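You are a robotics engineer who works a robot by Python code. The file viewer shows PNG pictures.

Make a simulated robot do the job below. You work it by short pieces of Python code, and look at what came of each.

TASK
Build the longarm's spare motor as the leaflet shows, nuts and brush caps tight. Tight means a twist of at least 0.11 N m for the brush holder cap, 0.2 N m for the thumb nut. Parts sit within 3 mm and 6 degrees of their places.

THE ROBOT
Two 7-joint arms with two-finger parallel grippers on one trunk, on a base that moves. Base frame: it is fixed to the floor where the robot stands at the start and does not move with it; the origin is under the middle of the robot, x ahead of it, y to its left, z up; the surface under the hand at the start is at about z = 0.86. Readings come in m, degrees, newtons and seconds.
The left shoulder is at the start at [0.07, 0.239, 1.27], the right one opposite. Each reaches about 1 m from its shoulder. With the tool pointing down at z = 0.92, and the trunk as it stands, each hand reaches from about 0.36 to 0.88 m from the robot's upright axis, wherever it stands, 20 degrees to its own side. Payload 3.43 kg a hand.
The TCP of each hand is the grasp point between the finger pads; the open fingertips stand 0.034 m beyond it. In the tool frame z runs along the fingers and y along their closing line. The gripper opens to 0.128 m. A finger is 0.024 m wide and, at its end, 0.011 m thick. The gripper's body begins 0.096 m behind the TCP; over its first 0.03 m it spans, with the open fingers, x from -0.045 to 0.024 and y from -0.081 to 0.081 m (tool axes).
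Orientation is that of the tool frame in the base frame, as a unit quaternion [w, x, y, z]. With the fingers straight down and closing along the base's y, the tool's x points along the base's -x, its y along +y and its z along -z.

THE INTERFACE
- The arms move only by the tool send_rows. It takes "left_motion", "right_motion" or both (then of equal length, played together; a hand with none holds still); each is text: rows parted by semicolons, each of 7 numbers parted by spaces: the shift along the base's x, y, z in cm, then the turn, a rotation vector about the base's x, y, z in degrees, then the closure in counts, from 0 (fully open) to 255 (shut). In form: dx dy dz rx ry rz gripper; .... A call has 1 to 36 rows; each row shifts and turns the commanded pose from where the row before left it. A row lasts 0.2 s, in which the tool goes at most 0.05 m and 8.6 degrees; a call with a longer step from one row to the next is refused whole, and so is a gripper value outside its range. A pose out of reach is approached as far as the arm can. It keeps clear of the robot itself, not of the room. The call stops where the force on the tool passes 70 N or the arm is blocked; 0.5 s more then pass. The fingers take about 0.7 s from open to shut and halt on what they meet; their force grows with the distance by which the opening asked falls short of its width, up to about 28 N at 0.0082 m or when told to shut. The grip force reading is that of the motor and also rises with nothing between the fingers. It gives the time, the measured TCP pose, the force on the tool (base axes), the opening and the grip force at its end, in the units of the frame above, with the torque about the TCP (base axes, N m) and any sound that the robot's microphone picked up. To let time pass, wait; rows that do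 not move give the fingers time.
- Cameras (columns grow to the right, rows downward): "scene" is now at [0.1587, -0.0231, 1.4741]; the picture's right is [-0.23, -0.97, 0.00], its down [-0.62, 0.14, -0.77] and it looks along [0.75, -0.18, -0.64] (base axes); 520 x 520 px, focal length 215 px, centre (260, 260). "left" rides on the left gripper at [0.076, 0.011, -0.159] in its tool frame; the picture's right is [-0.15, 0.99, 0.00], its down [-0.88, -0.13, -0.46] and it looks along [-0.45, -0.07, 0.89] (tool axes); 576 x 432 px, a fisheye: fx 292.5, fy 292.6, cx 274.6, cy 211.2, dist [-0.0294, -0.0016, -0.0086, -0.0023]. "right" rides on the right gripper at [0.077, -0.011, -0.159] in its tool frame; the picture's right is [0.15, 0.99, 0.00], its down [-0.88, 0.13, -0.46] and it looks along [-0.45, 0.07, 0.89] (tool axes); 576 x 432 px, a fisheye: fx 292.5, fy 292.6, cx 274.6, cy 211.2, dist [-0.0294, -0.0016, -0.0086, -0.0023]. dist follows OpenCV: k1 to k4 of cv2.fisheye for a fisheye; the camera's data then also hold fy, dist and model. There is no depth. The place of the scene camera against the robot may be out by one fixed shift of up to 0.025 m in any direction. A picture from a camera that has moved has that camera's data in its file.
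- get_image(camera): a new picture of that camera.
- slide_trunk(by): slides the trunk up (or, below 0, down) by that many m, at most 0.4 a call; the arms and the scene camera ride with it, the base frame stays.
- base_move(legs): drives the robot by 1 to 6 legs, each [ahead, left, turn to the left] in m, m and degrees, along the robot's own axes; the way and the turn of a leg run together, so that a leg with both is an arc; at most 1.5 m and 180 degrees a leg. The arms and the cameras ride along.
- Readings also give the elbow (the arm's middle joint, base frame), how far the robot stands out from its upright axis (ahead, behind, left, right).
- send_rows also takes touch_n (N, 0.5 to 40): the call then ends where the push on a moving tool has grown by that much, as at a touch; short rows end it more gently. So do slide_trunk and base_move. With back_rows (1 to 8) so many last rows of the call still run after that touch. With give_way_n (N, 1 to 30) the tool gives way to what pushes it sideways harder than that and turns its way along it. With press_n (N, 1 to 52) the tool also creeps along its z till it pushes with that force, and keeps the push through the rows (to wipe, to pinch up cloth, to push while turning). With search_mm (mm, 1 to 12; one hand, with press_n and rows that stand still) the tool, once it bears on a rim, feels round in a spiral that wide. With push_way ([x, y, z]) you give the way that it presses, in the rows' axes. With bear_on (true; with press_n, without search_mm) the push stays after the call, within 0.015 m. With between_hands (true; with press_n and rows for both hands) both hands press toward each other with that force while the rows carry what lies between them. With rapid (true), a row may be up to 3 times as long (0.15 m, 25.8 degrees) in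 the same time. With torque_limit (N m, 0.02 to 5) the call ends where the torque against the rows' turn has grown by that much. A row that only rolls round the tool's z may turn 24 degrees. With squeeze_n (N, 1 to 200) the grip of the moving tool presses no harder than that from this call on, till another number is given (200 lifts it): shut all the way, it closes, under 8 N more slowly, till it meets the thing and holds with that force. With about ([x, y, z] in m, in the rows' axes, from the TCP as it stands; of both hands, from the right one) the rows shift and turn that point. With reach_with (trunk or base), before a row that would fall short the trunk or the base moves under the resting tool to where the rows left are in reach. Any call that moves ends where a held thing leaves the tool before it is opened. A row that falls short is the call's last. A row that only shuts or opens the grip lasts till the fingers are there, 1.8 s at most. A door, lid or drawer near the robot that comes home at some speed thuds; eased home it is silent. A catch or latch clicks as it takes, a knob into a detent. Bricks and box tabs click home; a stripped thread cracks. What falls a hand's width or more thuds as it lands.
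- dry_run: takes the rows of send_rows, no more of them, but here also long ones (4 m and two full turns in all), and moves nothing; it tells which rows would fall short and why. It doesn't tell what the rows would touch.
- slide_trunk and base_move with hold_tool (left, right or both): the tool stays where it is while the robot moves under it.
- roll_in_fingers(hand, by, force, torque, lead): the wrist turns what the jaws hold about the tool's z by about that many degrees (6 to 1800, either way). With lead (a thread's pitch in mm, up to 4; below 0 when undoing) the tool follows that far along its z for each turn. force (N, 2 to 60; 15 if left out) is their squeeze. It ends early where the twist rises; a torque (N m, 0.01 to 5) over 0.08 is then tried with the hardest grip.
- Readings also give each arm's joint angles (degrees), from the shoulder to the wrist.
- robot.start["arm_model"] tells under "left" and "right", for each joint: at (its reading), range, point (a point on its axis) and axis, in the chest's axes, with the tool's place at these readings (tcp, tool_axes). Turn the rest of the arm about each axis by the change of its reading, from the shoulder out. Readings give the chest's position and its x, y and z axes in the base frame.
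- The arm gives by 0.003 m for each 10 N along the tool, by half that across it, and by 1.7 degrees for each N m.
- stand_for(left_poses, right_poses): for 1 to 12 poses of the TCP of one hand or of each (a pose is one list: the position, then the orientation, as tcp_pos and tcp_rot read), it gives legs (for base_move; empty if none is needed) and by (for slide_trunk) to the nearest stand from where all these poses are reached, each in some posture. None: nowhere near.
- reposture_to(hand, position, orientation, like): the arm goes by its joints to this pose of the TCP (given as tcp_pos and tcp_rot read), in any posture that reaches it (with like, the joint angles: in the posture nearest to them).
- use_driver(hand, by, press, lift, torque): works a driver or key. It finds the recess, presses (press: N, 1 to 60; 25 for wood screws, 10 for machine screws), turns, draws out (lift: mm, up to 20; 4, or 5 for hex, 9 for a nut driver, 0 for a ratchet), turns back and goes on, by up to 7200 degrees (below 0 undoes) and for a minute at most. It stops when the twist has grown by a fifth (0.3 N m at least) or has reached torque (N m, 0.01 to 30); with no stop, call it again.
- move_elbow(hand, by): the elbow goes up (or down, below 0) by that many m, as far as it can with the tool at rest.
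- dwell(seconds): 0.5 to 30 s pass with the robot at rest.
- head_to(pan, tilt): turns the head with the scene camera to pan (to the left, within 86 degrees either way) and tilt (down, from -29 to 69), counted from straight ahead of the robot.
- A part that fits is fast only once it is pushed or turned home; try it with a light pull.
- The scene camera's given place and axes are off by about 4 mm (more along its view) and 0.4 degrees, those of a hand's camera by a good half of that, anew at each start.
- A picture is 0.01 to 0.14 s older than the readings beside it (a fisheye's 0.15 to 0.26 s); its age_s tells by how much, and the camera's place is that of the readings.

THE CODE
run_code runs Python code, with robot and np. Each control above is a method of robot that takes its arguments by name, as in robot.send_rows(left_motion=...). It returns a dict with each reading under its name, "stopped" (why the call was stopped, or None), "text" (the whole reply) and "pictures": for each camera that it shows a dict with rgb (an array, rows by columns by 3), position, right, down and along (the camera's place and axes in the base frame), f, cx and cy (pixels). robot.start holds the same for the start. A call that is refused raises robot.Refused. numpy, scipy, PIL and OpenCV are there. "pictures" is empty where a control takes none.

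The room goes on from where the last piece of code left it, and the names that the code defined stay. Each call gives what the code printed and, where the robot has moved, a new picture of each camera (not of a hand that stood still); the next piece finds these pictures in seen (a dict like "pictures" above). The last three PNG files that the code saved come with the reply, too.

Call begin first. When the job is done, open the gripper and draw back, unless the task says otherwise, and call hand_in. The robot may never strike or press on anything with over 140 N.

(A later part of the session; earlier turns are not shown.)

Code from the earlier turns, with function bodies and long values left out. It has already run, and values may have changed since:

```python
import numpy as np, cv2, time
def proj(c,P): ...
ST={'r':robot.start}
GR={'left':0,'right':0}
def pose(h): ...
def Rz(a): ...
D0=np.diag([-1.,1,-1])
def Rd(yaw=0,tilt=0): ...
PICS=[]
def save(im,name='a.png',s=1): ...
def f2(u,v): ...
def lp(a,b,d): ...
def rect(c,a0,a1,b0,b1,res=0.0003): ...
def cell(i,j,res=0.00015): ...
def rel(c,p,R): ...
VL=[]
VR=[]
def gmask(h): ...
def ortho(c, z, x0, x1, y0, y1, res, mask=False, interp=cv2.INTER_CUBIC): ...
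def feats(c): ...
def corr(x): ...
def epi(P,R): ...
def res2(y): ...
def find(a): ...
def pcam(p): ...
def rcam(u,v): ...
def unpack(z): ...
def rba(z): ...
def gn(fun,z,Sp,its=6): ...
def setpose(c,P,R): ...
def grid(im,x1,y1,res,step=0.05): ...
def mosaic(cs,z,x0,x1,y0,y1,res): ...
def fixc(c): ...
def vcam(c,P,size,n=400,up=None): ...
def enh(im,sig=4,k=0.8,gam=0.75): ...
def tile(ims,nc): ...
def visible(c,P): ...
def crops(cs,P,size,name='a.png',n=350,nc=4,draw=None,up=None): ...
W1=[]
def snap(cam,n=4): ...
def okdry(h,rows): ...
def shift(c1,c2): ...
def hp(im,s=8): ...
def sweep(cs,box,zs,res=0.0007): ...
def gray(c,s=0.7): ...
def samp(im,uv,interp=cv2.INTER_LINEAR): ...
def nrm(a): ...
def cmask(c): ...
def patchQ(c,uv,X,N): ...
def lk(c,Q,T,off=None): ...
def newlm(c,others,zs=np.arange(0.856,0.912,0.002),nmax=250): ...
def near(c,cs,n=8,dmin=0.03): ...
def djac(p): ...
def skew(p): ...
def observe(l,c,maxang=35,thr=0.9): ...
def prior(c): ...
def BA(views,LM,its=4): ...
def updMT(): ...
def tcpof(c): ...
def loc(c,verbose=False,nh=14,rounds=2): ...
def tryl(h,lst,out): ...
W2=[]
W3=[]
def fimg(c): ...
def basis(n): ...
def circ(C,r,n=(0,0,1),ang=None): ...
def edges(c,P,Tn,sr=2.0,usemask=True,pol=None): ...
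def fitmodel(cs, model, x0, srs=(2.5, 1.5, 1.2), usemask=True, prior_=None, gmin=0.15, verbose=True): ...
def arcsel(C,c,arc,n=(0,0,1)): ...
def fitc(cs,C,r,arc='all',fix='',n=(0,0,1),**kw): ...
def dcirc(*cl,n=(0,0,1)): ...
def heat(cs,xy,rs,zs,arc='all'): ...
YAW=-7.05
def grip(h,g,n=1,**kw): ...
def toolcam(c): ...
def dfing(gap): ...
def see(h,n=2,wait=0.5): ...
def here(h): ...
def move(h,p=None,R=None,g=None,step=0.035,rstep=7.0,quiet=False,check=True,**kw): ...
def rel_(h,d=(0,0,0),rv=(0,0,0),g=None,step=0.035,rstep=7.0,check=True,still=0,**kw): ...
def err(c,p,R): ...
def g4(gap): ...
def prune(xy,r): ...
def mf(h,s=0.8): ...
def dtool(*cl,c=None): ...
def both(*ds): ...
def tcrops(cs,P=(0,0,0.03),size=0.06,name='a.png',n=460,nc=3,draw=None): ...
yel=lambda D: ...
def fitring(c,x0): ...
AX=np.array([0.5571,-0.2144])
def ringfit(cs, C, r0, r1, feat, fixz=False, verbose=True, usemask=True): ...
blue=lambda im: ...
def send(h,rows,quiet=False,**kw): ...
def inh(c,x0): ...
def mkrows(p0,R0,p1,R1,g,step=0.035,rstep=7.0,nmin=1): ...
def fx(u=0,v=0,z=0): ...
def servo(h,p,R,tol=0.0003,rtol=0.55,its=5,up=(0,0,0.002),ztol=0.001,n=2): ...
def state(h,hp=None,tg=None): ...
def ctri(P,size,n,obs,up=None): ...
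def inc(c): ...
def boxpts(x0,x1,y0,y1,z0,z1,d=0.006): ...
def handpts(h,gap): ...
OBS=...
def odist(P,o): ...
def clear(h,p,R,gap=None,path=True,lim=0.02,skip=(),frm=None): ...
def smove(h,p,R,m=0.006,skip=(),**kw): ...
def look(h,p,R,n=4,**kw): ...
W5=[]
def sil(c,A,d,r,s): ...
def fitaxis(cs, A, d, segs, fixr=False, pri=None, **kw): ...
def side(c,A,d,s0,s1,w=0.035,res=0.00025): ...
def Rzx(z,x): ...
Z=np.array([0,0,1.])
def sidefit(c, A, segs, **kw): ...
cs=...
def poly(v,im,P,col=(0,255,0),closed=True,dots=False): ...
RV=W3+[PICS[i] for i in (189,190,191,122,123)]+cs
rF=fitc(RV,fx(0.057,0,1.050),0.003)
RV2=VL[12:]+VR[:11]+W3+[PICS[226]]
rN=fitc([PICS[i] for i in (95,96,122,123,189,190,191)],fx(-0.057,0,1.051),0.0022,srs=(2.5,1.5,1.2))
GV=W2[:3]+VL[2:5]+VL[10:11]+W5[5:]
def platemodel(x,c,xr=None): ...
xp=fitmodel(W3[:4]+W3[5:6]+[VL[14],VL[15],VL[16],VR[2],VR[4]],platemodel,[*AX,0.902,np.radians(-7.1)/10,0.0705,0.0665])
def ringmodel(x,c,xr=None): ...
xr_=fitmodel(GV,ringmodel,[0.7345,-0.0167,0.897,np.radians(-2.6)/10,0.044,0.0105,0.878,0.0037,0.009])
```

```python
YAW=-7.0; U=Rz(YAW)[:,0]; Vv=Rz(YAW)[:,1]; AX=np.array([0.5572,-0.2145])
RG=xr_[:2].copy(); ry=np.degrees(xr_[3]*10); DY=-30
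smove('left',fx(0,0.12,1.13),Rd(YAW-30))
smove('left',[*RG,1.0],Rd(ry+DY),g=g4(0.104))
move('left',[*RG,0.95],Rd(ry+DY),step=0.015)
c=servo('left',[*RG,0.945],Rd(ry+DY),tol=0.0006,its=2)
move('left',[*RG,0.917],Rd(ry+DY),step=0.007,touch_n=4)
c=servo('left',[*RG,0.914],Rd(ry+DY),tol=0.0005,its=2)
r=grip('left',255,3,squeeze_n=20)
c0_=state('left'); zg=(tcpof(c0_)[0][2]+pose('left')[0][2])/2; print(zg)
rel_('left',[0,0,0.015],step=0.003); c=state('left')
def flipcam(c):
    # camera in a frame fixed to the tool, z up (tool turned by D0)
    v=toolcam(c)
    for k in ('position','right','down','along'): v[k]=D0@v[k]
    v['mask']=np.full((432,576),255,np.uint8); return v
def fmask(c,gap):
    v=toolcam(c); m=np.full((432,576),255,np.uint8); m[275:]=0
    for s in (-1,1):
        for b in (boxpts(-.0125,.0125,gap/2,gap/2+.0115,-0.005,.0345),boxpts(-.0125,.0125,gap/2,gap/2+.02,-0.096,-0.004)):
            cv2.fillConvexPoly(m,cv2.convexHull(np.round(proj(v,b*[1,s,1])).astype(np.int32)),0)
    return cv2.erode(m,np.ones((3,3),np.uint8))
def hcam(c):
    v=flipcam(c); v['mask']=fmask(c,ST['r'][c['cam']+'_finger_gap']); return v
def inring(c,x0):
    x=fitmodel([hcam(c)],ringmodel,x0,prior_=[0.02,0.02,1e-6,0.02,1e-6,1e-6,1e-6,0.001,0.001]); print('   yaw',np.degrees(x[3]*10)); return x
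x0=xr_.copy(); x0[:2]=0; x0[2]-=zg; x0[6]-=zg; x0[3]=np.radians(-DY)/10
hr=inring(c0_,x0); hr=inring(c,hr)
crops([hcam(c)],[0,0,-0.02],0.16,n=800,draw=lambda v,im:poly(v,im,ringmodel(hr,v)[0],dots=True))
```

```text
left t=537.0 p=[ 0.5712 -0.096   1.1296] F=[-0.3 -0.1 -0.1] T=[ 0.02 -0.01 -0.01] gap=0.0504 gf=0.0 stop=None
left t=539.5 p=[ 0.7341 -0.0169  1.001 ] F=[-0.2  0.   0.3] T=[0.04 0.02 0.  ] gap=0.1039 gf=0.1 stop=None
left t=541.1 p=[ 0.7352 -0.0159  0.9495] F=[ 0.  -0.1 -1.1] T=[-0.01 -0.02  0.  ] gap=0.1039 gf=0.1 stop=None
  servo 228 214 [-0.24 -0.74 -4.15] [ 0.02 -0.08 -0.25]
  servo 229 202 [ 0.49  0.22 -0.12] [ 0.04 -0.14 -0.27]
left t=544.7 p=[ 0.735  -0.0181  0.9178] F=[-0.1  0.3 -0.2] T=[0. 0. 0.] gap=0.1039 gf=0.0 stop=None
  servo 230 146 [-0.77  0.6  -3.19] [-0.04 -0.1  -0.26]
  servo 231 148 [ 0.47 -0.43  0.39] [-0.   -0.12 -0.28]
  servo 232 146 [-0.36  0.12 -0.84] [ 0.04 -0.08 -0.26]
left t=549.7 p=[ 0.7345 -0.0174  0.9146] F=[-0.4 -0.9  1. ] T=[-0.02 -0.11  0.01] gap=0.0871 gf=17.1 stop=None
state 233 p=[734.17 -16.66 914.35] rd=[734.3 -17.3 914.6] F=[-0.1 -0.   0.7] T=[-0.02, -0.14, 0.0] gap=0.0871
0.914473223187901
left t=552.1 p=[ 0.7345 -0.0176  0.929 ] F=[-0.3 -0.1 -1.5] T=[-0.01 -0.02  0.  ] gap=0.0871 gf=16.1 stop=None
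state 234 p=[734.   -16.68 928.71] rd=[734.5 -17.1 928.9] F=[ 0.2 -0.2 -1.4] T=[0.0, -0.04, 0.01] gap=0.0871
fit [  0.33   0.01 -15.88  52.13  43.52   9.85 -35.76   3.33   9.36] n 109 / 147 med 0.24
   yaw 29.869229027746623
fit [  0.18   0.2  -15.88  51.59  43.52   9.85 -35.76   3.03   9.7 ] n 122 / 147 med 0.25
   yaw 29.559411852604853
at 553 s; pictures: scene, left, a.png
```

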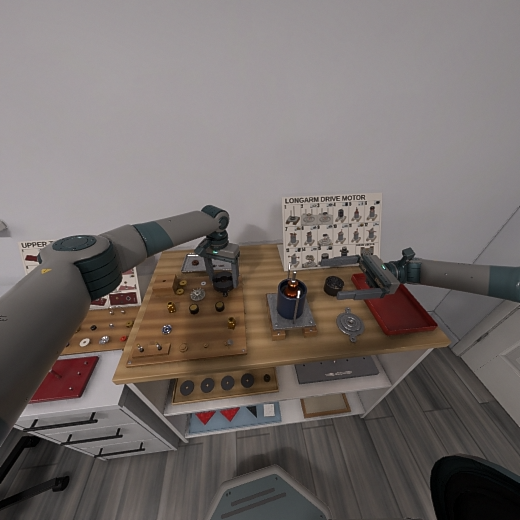

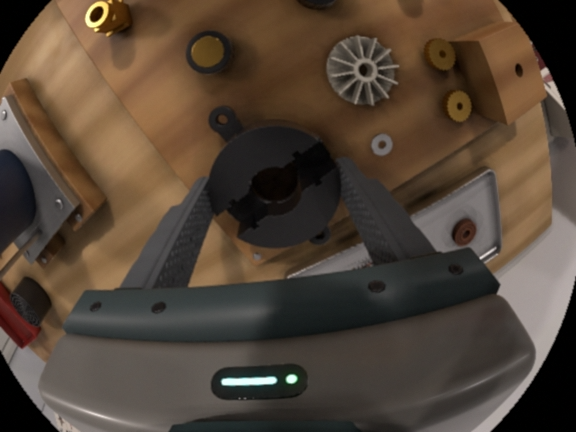

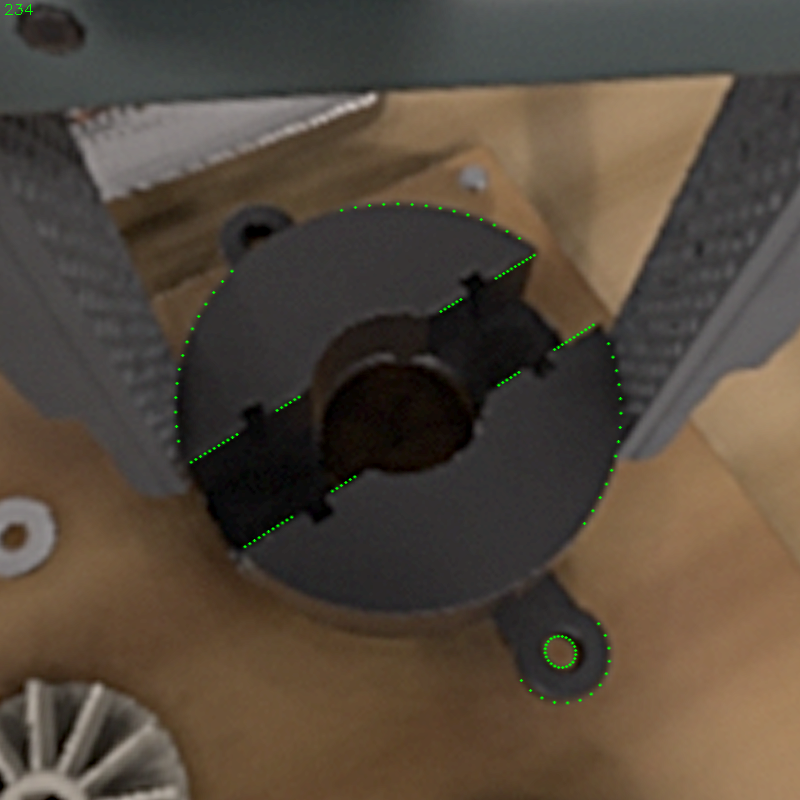

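```python
prune(RG,0.07)
RT=Rd(YAW-29.7)
move('left',[*RG,1.127],Rd(ry+DY),step=0.012)
move('left',fx(0,0,1.127),RT,step=0.014)
c=see('left',3); hr=inring(c,hr)
def rtarget(z): 
    R=Rd(YAW-np.degrees(hr[3]*10)); return fx(0,0,z)-R@D0@[hr[0],hr[1],0],R
c=servo('left',*rtarget(1.122),its=1,tol=0.0006)
move('left',*rtarget(1.10),step=0.005,touch_n=3)
c=servo('left',*rtarget(1.096),its=4,rtol=0.4); hr=inring(c,hr)
cr=see('right',4)
crops([cr],fx(0,0,1.055),0.15,n=1000,up=Z)
def drods(v,im):
    for s in (-1,1): poly(v,im,circ(fx(s*0.057,0,1.0505),0.003),(255,0,0),dots=True)
crops([c],fx(0,0,1.06),0.16,'b.png',n=800,draw=drods)
```

```text
left t=557.0 p=[ 0.7343 -0.0173  1.1275] F=[ 1.1 -0.1 -2.3] T=[-0.01  0.01  0.01] gap=0.0871 gf=16.7 stop=None
left t=561.6 p=[ 0.5577 -0.2143  1.1293] F=[-0.2  0.9 -1.5] T=[0.01 0.01 0.03] gap=0.0871 gf=16.7 stop=None
fit [  0.25   0.12 -15.88  51.61  43.52   9.85 -35.76   3.44   9.44] n 109 / 147 med 0.22
   yaw 29.56785869638021
  servo 236 415 [-1.36  0.44 -6.29] [-0.06 -0.01  0.04]
  servo 237 420 [ 1.12  0.09 -0.4 ] [-0.05 -0.02  0.06]
left t=565.8 p=[ 0.5571 -0.2141  1.0994] F=[ 0.  -0.2 -1.6] T=[ 0.01 -0.02  0.01] gap=0.0871 gf=16.8 stop=None
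  servo 238 425 [-0.47 -0.31 -3.47] [-0.04 -0.01  0.04]
  servo 239 427 [ 0.48 -0.33  0.09] [-0.06 -0.05  0.07]
  servo 240 432 [-0.44  0.46 -0.01] [-0.08 -0.1   0.05]
  servo 241 434 [ 0.45  0.3  -0.02] [-0.05 -0.06  0.06]
  servo 242 439 [-0.92 -0.62  0.21] [-0.05 -0.08  0.06]
fit [  0.21   0.09 -15.88  51.24  43.52   9.85 -35.76   3.58   9.57] n 109 / 147 med 0.21
   yaw 29.360032502822953
at 572 s; pictures: scene, left, a.png, b.png
```

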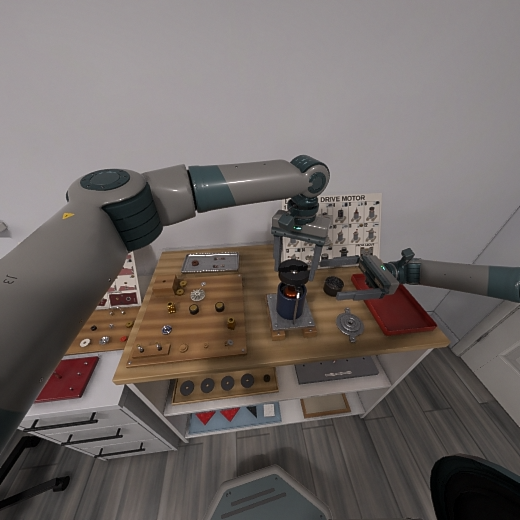

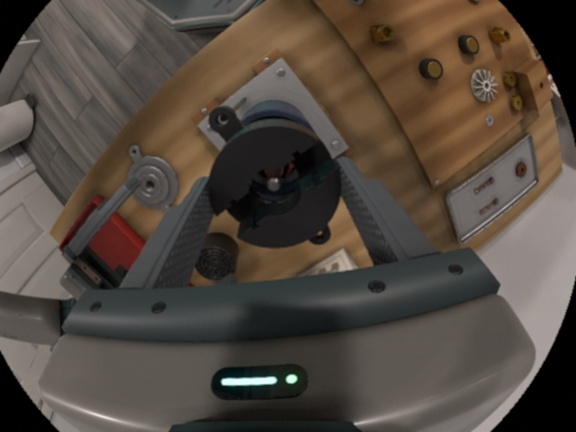

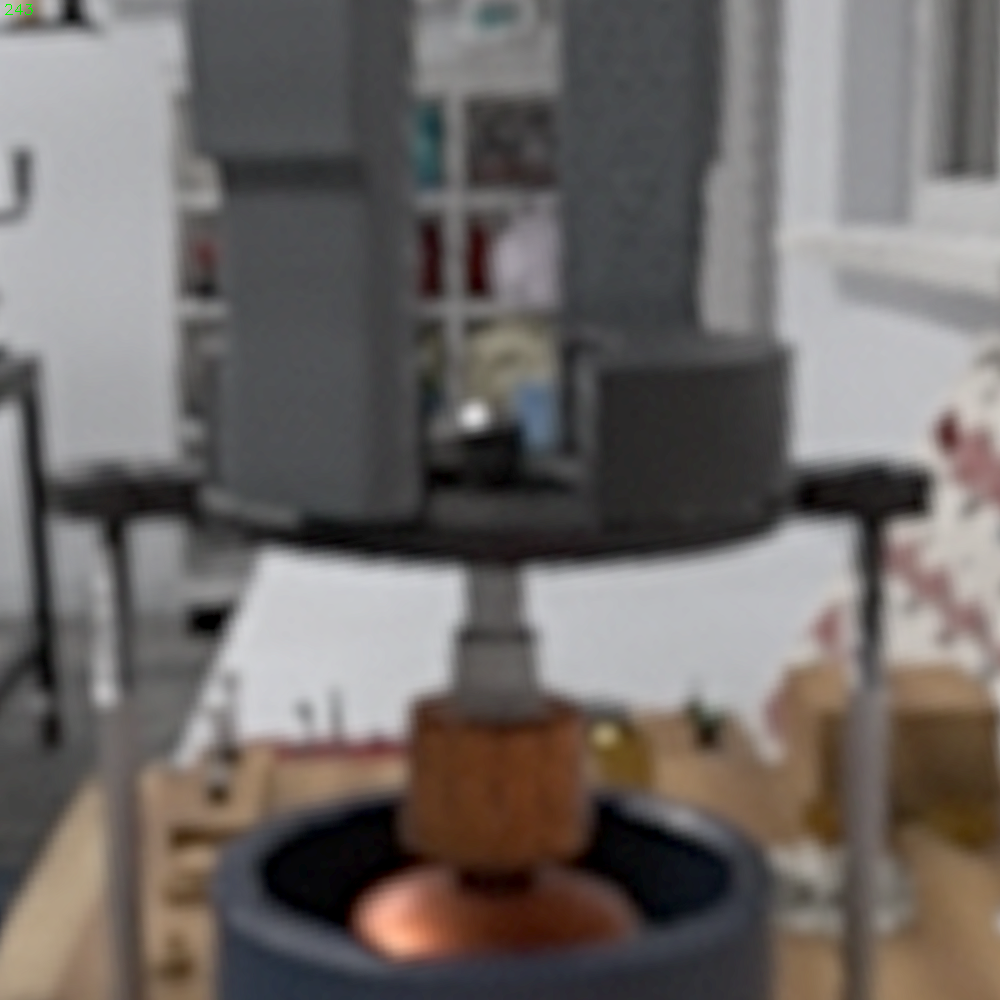

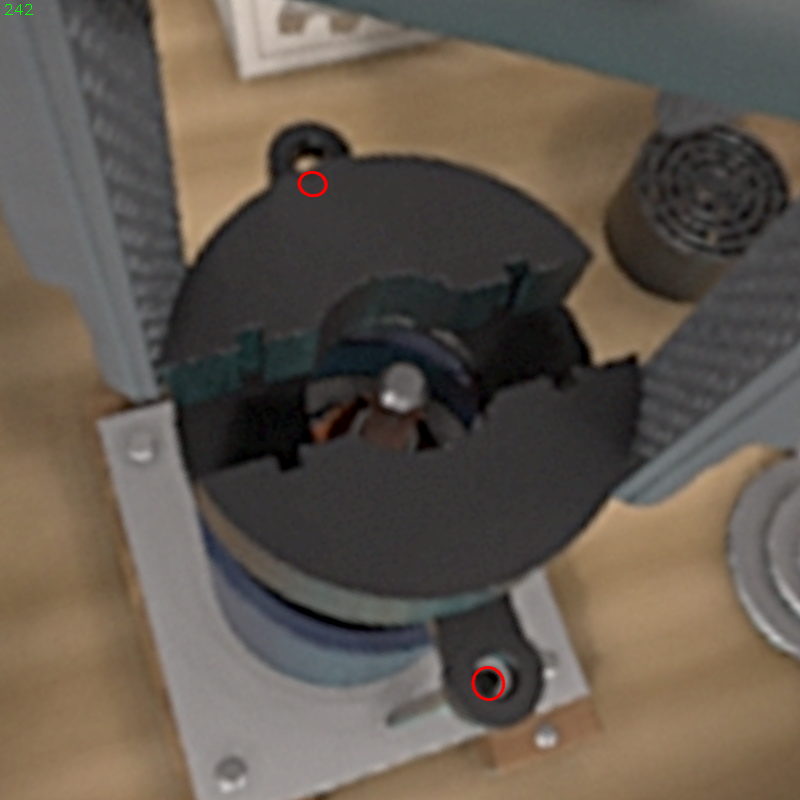

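```python
def servo(h,p,R,tol=0.0003,rtol=0.55,its=5,up=(0,0,0.0015),ztol=0.001,n=2,k0=0.55):
    up=np.array(up,float); un=up/np.linalg.norm(up)
    for it in range(its+1):
        c=see(h,n); e,rv=err(c,p,R); el=e-un*(e@un)
        print('  servo',c['idx'],c['nloc'],np.round(e*1000,2),np.round(rv,2))
        if (np.linalg.norm(el)<tol and abs(e@un)<ztol and np.linalg.norm(rv)<rtol) or it==its: return c
        assert np.linalg.norm(e)<0.012 and np.linalg.norm(rv)<6
        e=np.where(np.abs(e)>0.0012,e-np.sign(e)*0.0012*(1-k0)*0.6,e*k0)
        rv=np.sign(rv)*np.maximum(np.abs(rv)-0.25,0)
        r=send(h,[list((e+up)*100)+list(rv)+[GR[h]],list(-up*100)+[0,0,0,GR[h]]],quiet=True)
hr[3]=np.radians(29.5)/10
c=servo('left',*rtarget(1.095),its=4,rtol=0.4)
r=rel_('left',[0,0,-0.012],step=0.001,touch_n=3.0)
c=state('left'); hr2=inring(c,hr)
crops([c],fx(0,0,1.05),0.16,'b.png',n=800,draw=drods)
```

```text
servo 244 438 [-0.89 -0.67 -0.8 ] [-0.05 -0.09  0.13]
  servo 245 428 [-0.09  0.19 -1.07] [-0.06 -0.1   0.16]
  servo 246 435 [-0.04 -0.02 -0.21] [-0.07 -0.14  0.12]
left t=577.8 p=[ 0.5565 -0.2149  1.0828] F=[-0.3  0.2 -2.5] T=[-0.04 -0.01  0.01] gap=0.0871 gf=16.9 stop=None
state 247 p=[ 557.14 -215.16 1083.14] rd=[ 556.4 -215.  1082.7] F=[ 0.  -0.2 -1.6] T=[-0.03, 0.0, -0.03] gap=0.0871
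fit [  0.18   0.09 -15.88  51.58  43.52   9.85 -35.76   3.53   9.49] n 109 / 147 med 0.17
   yaw 29.553623638622316
at 579 s; pictures: scene, left, b.png
```

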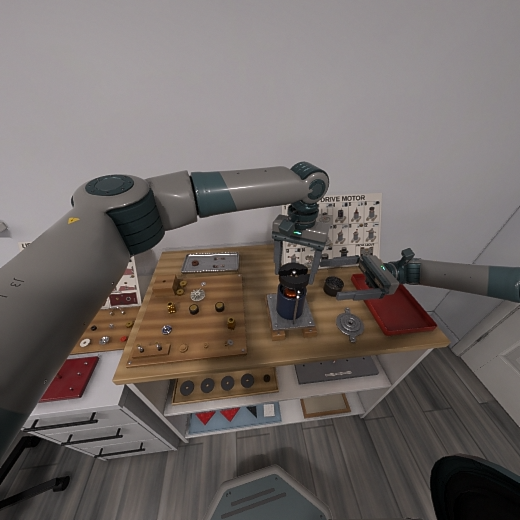

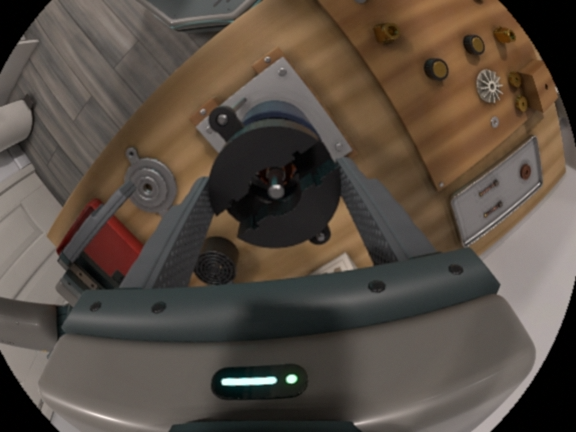

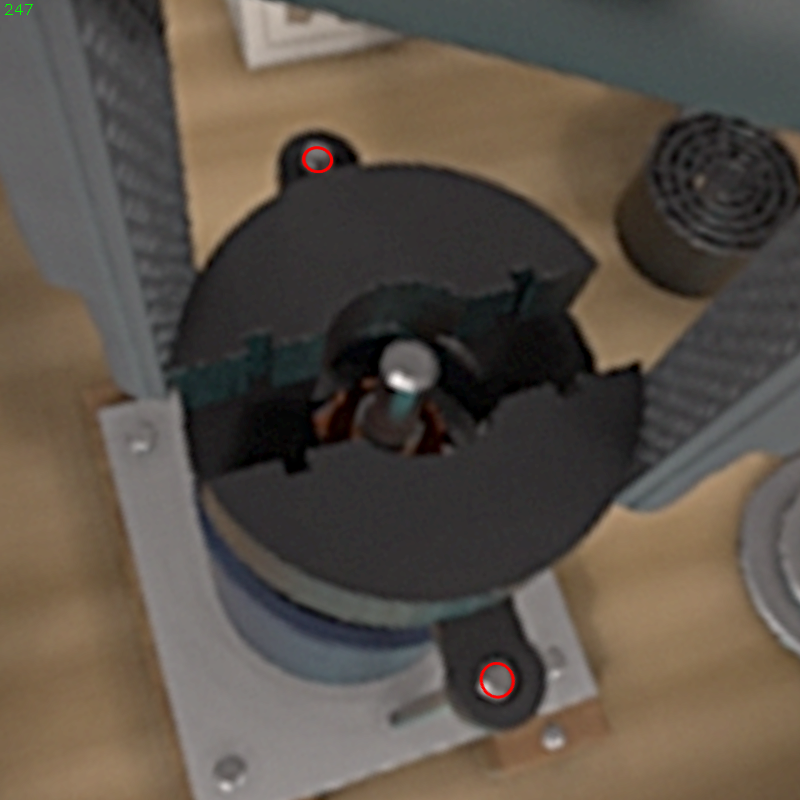

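```python
r=rel_('left',[0,0.0003,-0.034],step=0.0025,touch_n=4.0); c=state('left')
r=rel_('left',[0,0,-0.016],step=0.001,touch_n=5.0); c=state('left')
r=rel_('left',[0,0,-0.002],step=0.001); c=state('left'); hr2=inring(c,hr)
cr=see('right',4)
crops([cr],fx(0,0,1.01),0.15,n=900,up=Z)
```

```text
left t=581.8 p=[ 0.5566 -0.2135  1.0505] F=[ 0.2 -0.5 -1.7] T=[ 0.02 -0.03  0.01] gap=0.0871 gf=16.9 stop=None
state 248 p=[ 556.76 -214.44 1049.74] rd=[ 556.6 -213.5 1050.3] F=[ 0.7 -0.3 -1.4] T=[0.01, -0.01, -0.01] gap=0.0871
left t=585.3 p=[ 0.558  -0.2149  1.0426] F=[-1.1  0.4  1. ] T=[-0.01 -0.06  0.01] gap=0.0871 gf=17.3 stop=stopped in row 11 (left hand): the force on the tool changed by as much as was asked; the commanded pose
state 249 p=[ 557.26 -214.52 1042.47] rd=[ 557.8 -214.8 1042.5] F=[ 0.1 -0.3  0.6] T=[-0.03, -0.1, 0.02] gap=0.0871
left t=586.6 p=[ 0.5577 -0.2147  1.0425] F=[0.8 0.3 1.7] T=[ 0.01 -0.11  0.02] gap=0.0871 gf=17.0 stop=None
state 250 p=[ 556.78 -214.43 1042.35] rd=[ 557.5 -214.6 1042.4] F=[ 0.6 -0.6  2.6] T=[0.01, -0.17, 0.0] gap=0.0871
fit [  0.21   0.12 -15.88  52.14  43.52   9.85 -35.76   3.56   9.23] n 103 / 147 med 0.19
   yaw 29.872708123522244
at 588 s; pictures: scene, left, a.png
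```

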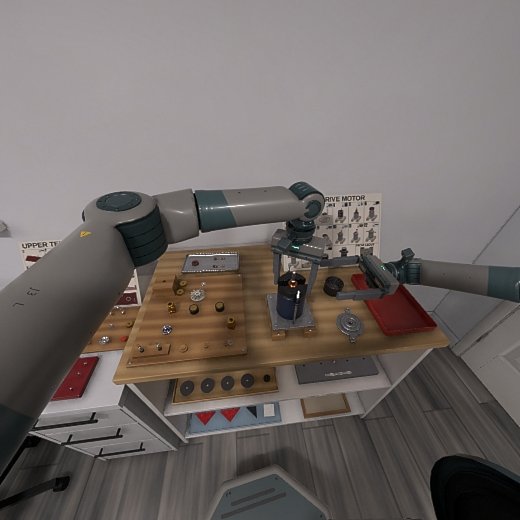

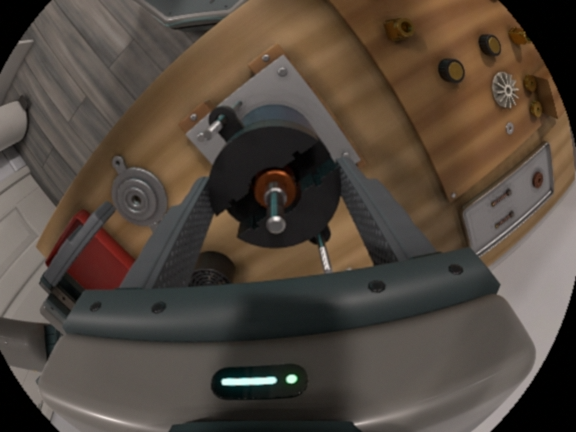

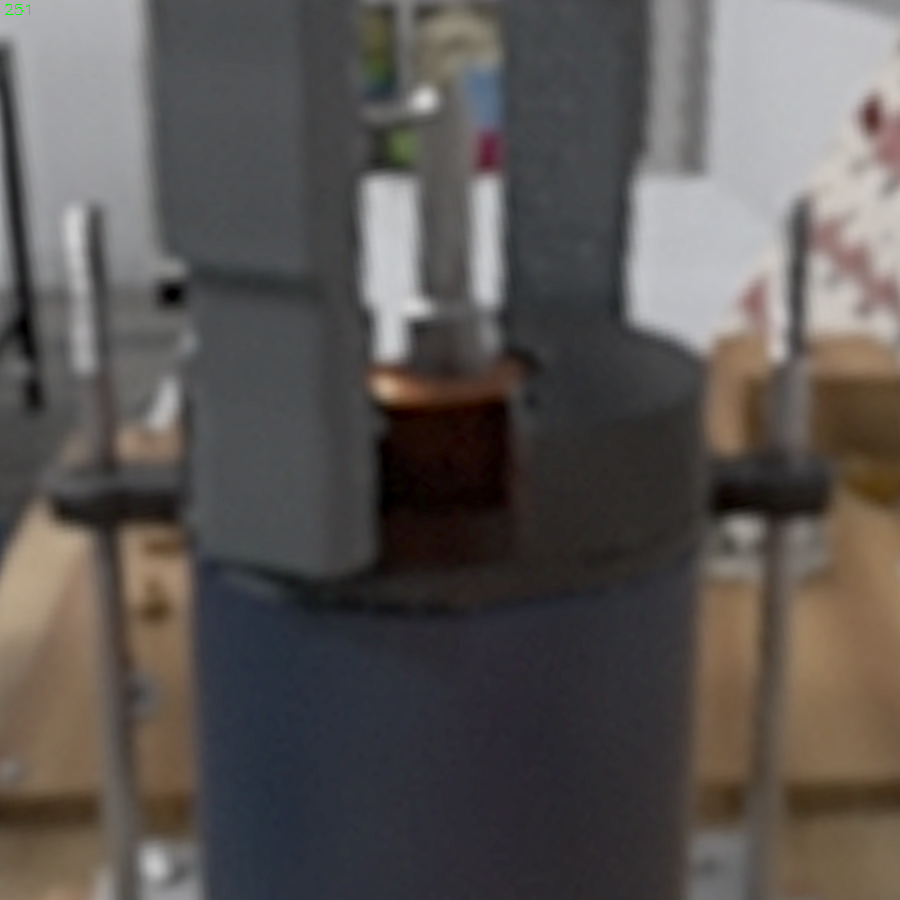

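```python
r=grip('left',g4(0.106),3)
rel_('left',[0,0,0.08],step=0.012)
OBS['ring']=('c',AX,0.044,0.9,1.027)
cs=[see('left',3),look('left',fx(0.06,0,1.11),Rd(YAW)),look('left',fx(0.0,0,1.11),Rd(YAW)),look('left',fx(0.0,0.04,1.12),Rd(YAW-70,10))]
x0=xr_.copy(); x0[:2]=AX; x0[2]+=0.128; x0[6]+=0.128; x0[3]=np.radians(YAW)/10
xm=fitmodel(cs,ringmodel,x0); print(np.degrees(xm[3]*10))
crops(cs,fx(0,0,1.02),0.14,n=600,nc=2,draw=lambda v,im:poly(v,im,ringmodel(xm,v)[0],dots=True))
```

```text
left t=589.4 p=[ 0.5575 -0.2142  1.0428] F=[0.4 0.6 0.4] T=[-0.02 -0.05  0.03] gap=0.1062 gf=0.0 stop=None
left t=591.4 p=[ 0.5574 -0.2133  1.1205] F=[-1.5 -0.5 -0.5] T=[-0.01  0.    0.02] gap=0.1062 gf=0.0 stop=None
fit [ 557.47 -214.46 1025.94  -12.18   43.51    9.97 1006.74    3.67    9.01] n 593 / 697 med 0.2
-6.9807737820420535
at 600 s; pictures: scene, left, a.png
```

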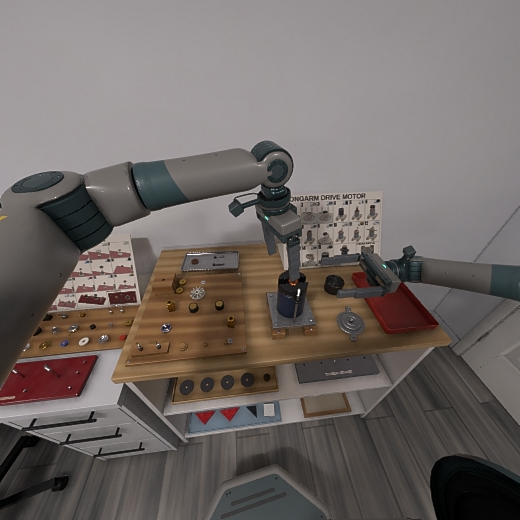

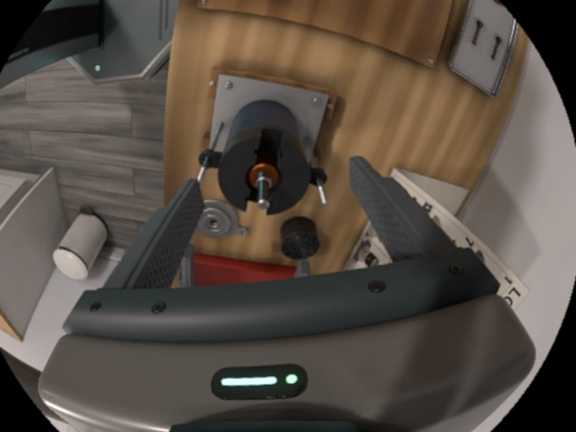

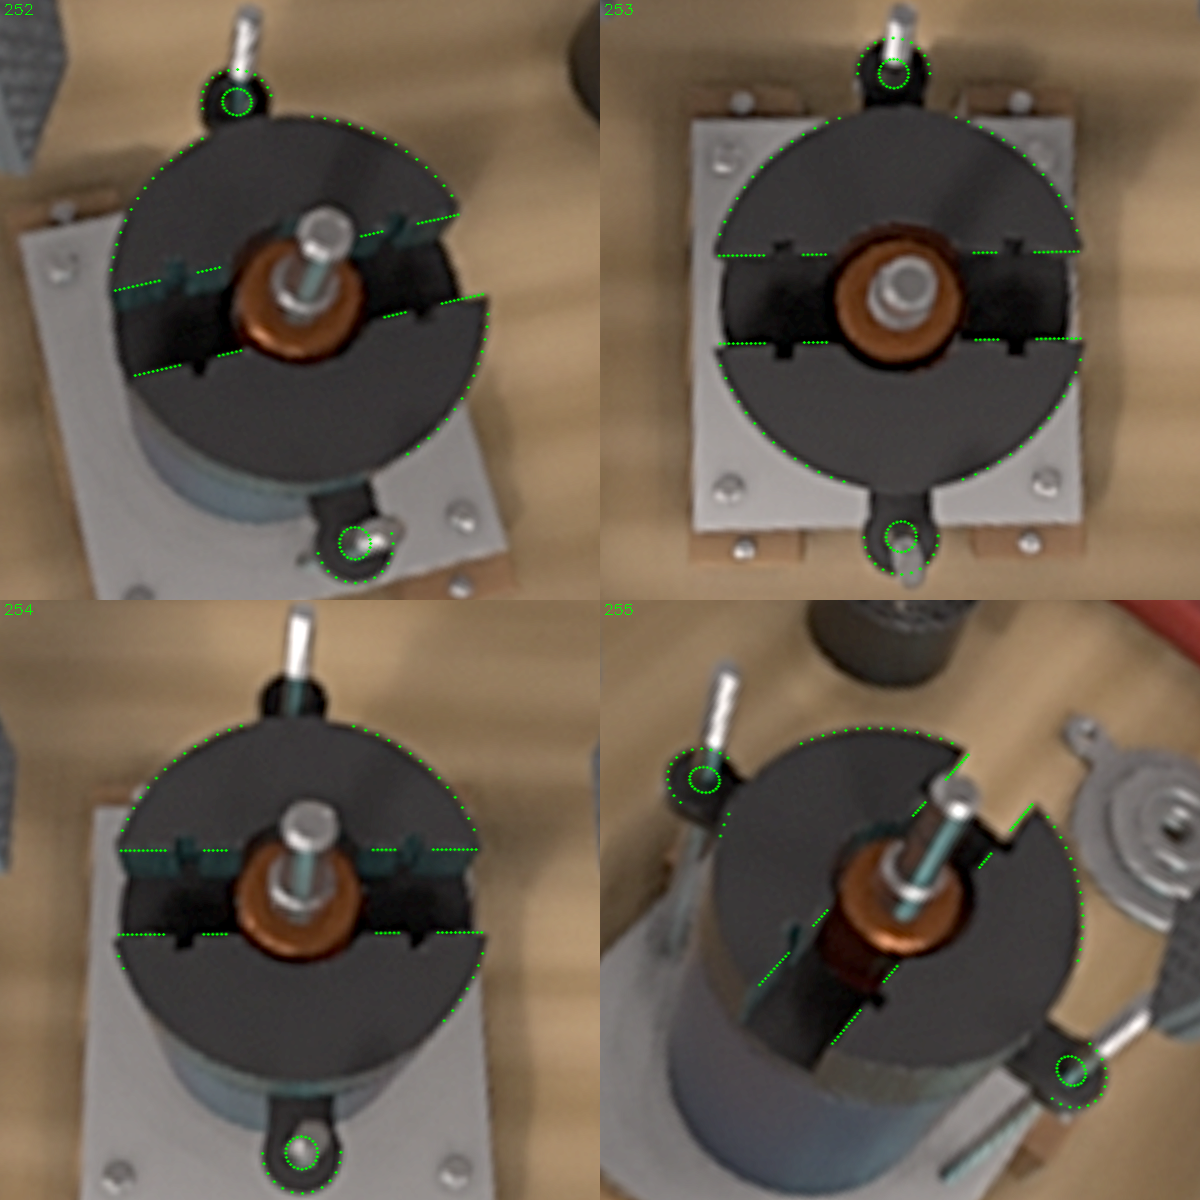

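```python
OBS.update(hA=('c',(0.555,-0.022),0.015,0.87,0.915),hB=('c',(0.665,0.173),0.015,0.87,0.915),cap1=('c',(0.645,0.096),0.015,0.87,0.896),cap2=('c',(0.636,0.01),0.015,0.87,0.896),brush=('b',(0.524,0.22),(0.016,0.05),0.87,0.92),fan=('c',(0.716,0.083),0.027,0.87,0.89),
  bell=('c',(0.48,-0.39),0.066,0.85,0.885),cover=('c',(0.625,-0.41),0.032,0.85,0.905),tray=('b',(0.54,-0.60),(0.14,0.105),0.85,0.885))
smove('left',fx(0,0.15,1.12),Rd(YAW-70,10),g=0)
W6=[]
tryl('left',[((0.555,0.0,0.99),-97,0,30),((0.555,0.0,0.96),-97,0,55),((0.555,0.0,0.975),-50,0,50),((0.555,-0.02,0.98),-30,0,20),((0.63,-0.03,0.975),-7,0,0),((0.55,-0.02,0.965),-7,0,25),((0.60,0.10,1.0),-7,0,25)],W6)
W7=[]
tryl('left',[((0.665,0.17,0.965),-7,0,30),((0.665,0.17,0.955),-7,0,55),((0.665,0.17,0.96),-50,0,55),((0.665,0.18,0.955),-97,0,55),((0.665,0.18,0.97),-97,0,25),((0.665,0.17,0.98),-7,0,10),((0.72,0.16,0.99),-7,0,-5)],W7)
crops(W6,[0.555,-0.022,0.89],0.06,'a.png',n=460,nc=3); crops(W7,[0.665,0.173,0.89],0.06,'b.png',n=460,nc=3)
```

```text
left t=601.4 p=[ 0.5737 -0.0664  1.121 ] F=[ 0.2 -0.7 -0.5] T=[0.02 0.01 0.02] gap=0.1279 gf=0.0 stop=None
[(256, 62), (257, 82), (258, 108), (259, 115), (260, 148), (261, 67), (262, 218)]
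(0.665, 0.17, 0.98) -7 left hand would fall short: row 9, 10, 11, 12, 13, 14, 15 (row 9: joint 3, 7 at its end (1 is at the shoulder); short by 0.002 m and 4.0 degrees; another posture of the arm reaches the last pose; with reach_with the robot looks for a place from which the rows are in reach)
(0.72, 0.16, 0.99) -7 left hand would fall short: row 11, 12, 13, 14, 15 (row 11: joint 3, 7 at its end (1 is at the shoulder); short by 0.003 m and 6.0 degrees; another posture of the arm reaches the last pose; with reach_with the robot looks for a place from which the rows are in reach)
[(263, 156), (264, 71), (265, 33), (266, 28), (267, 24)]
at 633 s; pictures: scene, right, left, a.png, b.png
```

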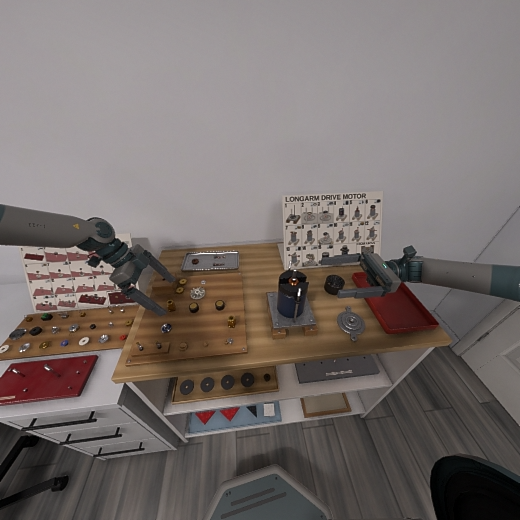

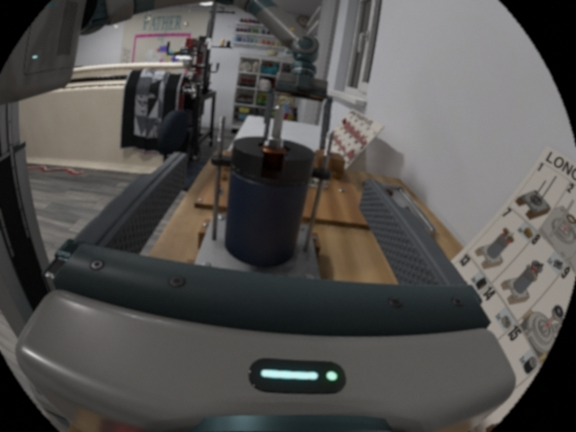

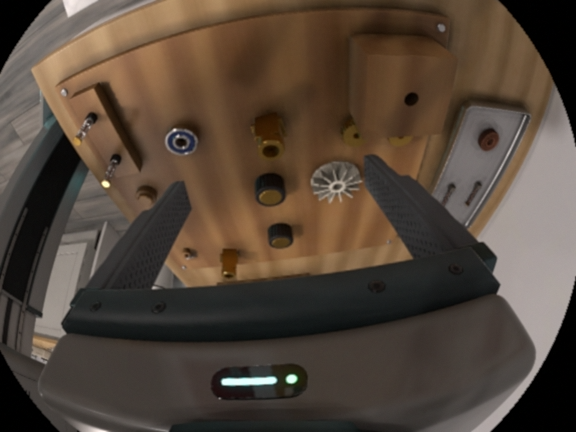

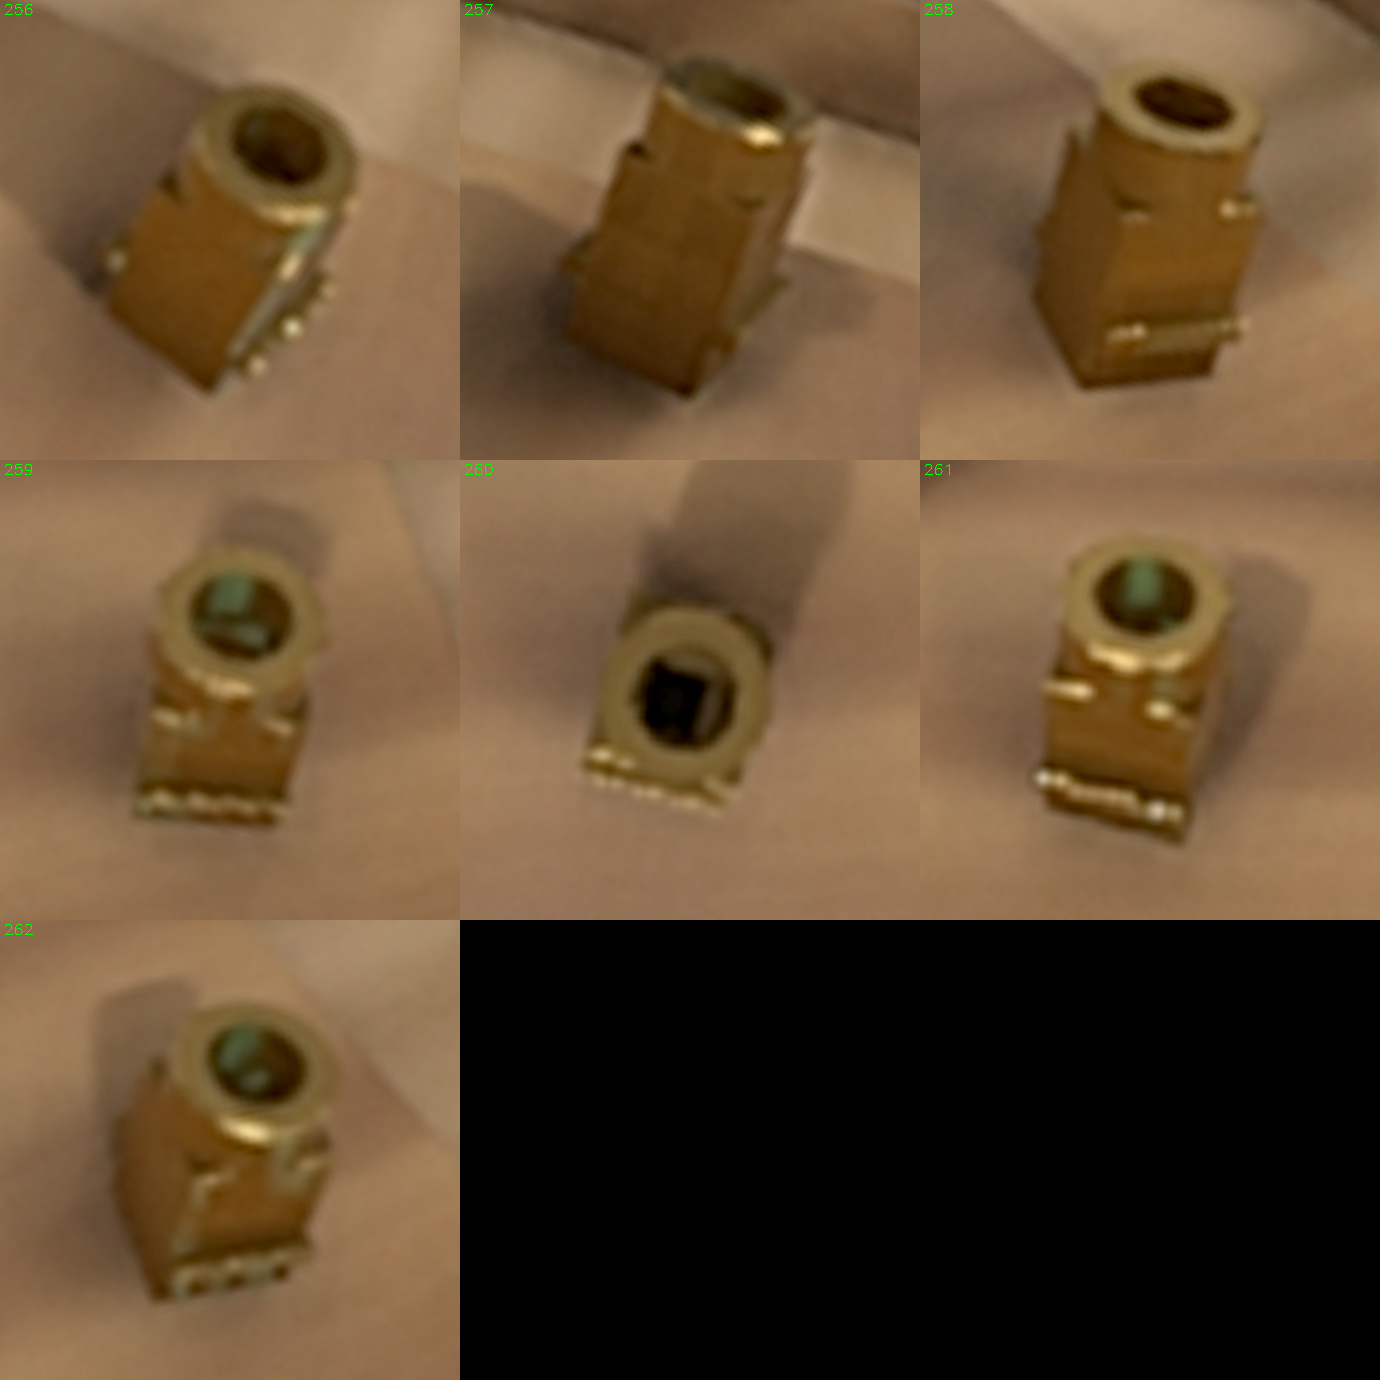

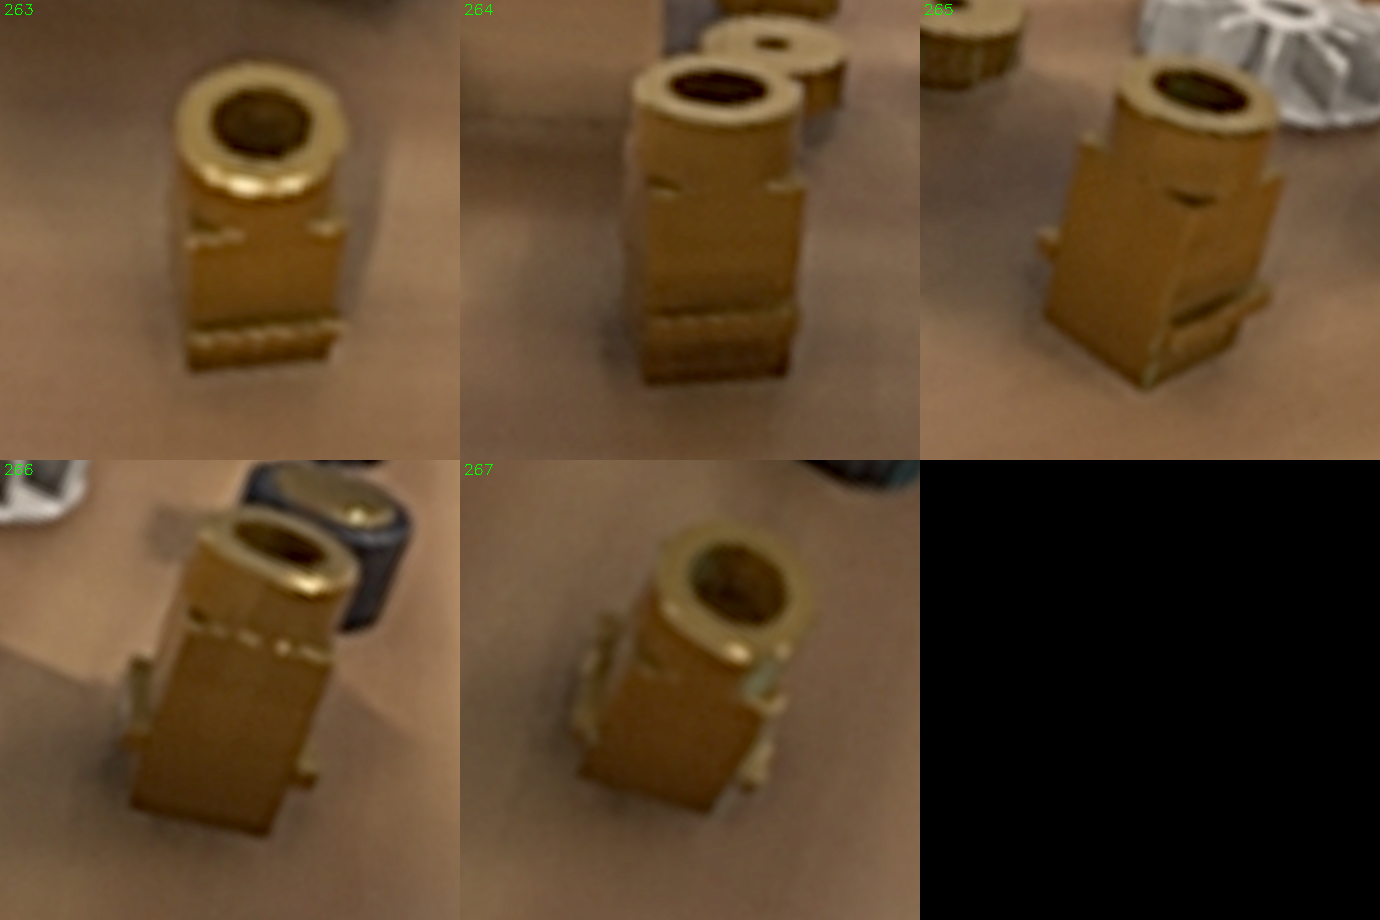

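```python
def seg(a,b,n):
    a=np.array(a,float);b=np.array(b,float); return a+np.linspace(0.12,0.88,n)[:,None]*(b-a),np.tile((b-a)/np.linalg.norm(b-a),(n,1))
def holderpts(g,cc,full=False):
    # local frame: z up from the foot, x across the ribs; g: a,b,hb,hn,rn,rh ; cc: camera in that frame
    a,b,hb,hn,rn,rh=g; o=[]
    fx_=[cc[0]>0.0095,cc[0]<-0.0095]; fy_=[cc[1]>0.0095,cc[1]<-0.0095]
    for i,s in enumerate((1,-1)):
        if fx_[i] and cc[2]/abs(cc[0])<1.6: o.append(seg([s*a,-b,0],[s*a,b,0],10))
        if fy_[i]: o.append(seg([-a,s*b,0],[a,s*b,0],10))
        for j,t in enumerate((1,-1)):
            if fx_[i]!=fy_[j] and np.hypot(cc[0],cc[1])>0.4*abs(cc[2]): o.append(seg([s*a,t*b,0.013],[s*a,t*b,0.027],10))
    an=np.radians(np.arange(0,360,12.)); e=np.stack([np.cos(an),np.sin(an),0*an],1); t=np.stack([-np.sin(an),np.cos(an),0*an],1)
    o.append((e*rn+[0,0,hn],t)); o.append((e*rh+[0,0,hn],t))
    return np.vstack([q[0] for q in o]),np.vstack([q[1] for q in o])
def holdermodel(x,c,xr=None):
    xr=x if xr is None else xr; Rm=Rz(np.degrees(x[2]*10)); cc=(c['position']-[xr[0],xr[1],0.872])@Rz(np.degrees(xr[2]*10))
    P,T=holderpts(x[3:],cc); return P@Rm.T+[x[0],x[1],0.872],T@Rm.T
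def wire(v,im,T,box,col=(255,0,0)):
    p,R=T; x0,x1,y0,y1,z0,z1=box
    for z in (z0,z1): poly(v,im,np.array([[x0,y0,z],[x1,y0,z],[x1,y1,z],[x0,y1,z]])@R.T+p,col)
    for x_,y_ in ((x0,y0),(x1,y0),(x1,y1),(x0,y1)): poly(v,im,np.array([[x_,y_,z0],[x_,y_,z1]])@R.T+p,col)
g0=[0.0095,0.0095,0.028,0.038,0.0097,0.006]
XA=ctri([0.555,-0.022,0.89],0.06,460,[(256,280,150),(257,735,95),(258,1183,103),(260,685,697),(261,1147,597),(262,1257,1063)])
XB=ctri([0.665,0.173,0.89],0.06,460,[(263,262,123),(264,720,87),(265,1202,91),(266,280,546),(267,740,584)])
g0[3]=(XA[2]+XB[2])/2-0.872
xA=fitmodel(W6+W1[4:],holdermodel,[*XA[:2],np.radians(-19)/10]+g0); xB=fitmodel(W7+W2[6:],holdermodel,[*XB[:2],np.radians(3)/10]+g0); print(np.degrees(xA[2]*10),np.degrees(xB[2]*10))
def dhold(x):
    def d(v,im):
        poly(v,im,holdermodel(x,v)[0],dots=True); T=(np.r_[x[:2],0.872],Rz(np.degrees(x[2]*10)))
        for s in (-1,1): wire(v,im,T,(s*x[3],s*(x[3]+0.0025),-x[4],x[4],0.008,0.011))
        poly(v,im,np.array([[-1,-1,0],[1,-1,0],[1,1,0],[-1,1,0]])*[x[3],x[4],0]@T[1].T+T[0]+[0,0,0.028],(0,255,255))
    return d
crops(W6[:6],[0.555,-0.022,0.89],0.055,'a.png',n=460,nc=3,draw=dhold(xA)); crops(W7,[0.665,0.173,0.89],0.055,'b.png',n=460,nc=3,draw=dhold(xB))
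```

```text
[553.21 -21.95 910.5 ] [array([ 10.4, -11.4]), array([15.4,  0.4]), array([13.3,  1.7]), array([15.9,  6.2]), array([11.7,  2.7]), array([-63.4,   0.3])]
[664.7  170.01 910.14] [array([-1.8,  1. ]), array([1.1, 1.1]), array([-0.5, -0.9]), array([-2.7, -1.3]), array([2.8, 0.3])]
fit [554.36 -20.51 -44.99   9.25   9.71  28.    38.16  10.16   5.91] n 681 / 800 med 0.26
fit [664.84 170.06   2.37   9.4    9.48  28.    38.08  10.32   5.76] n 654 / 730 med 0.23
-25.776651515608513 1.3601892592411602
at 633 s; pictures: a.png, b.png
```

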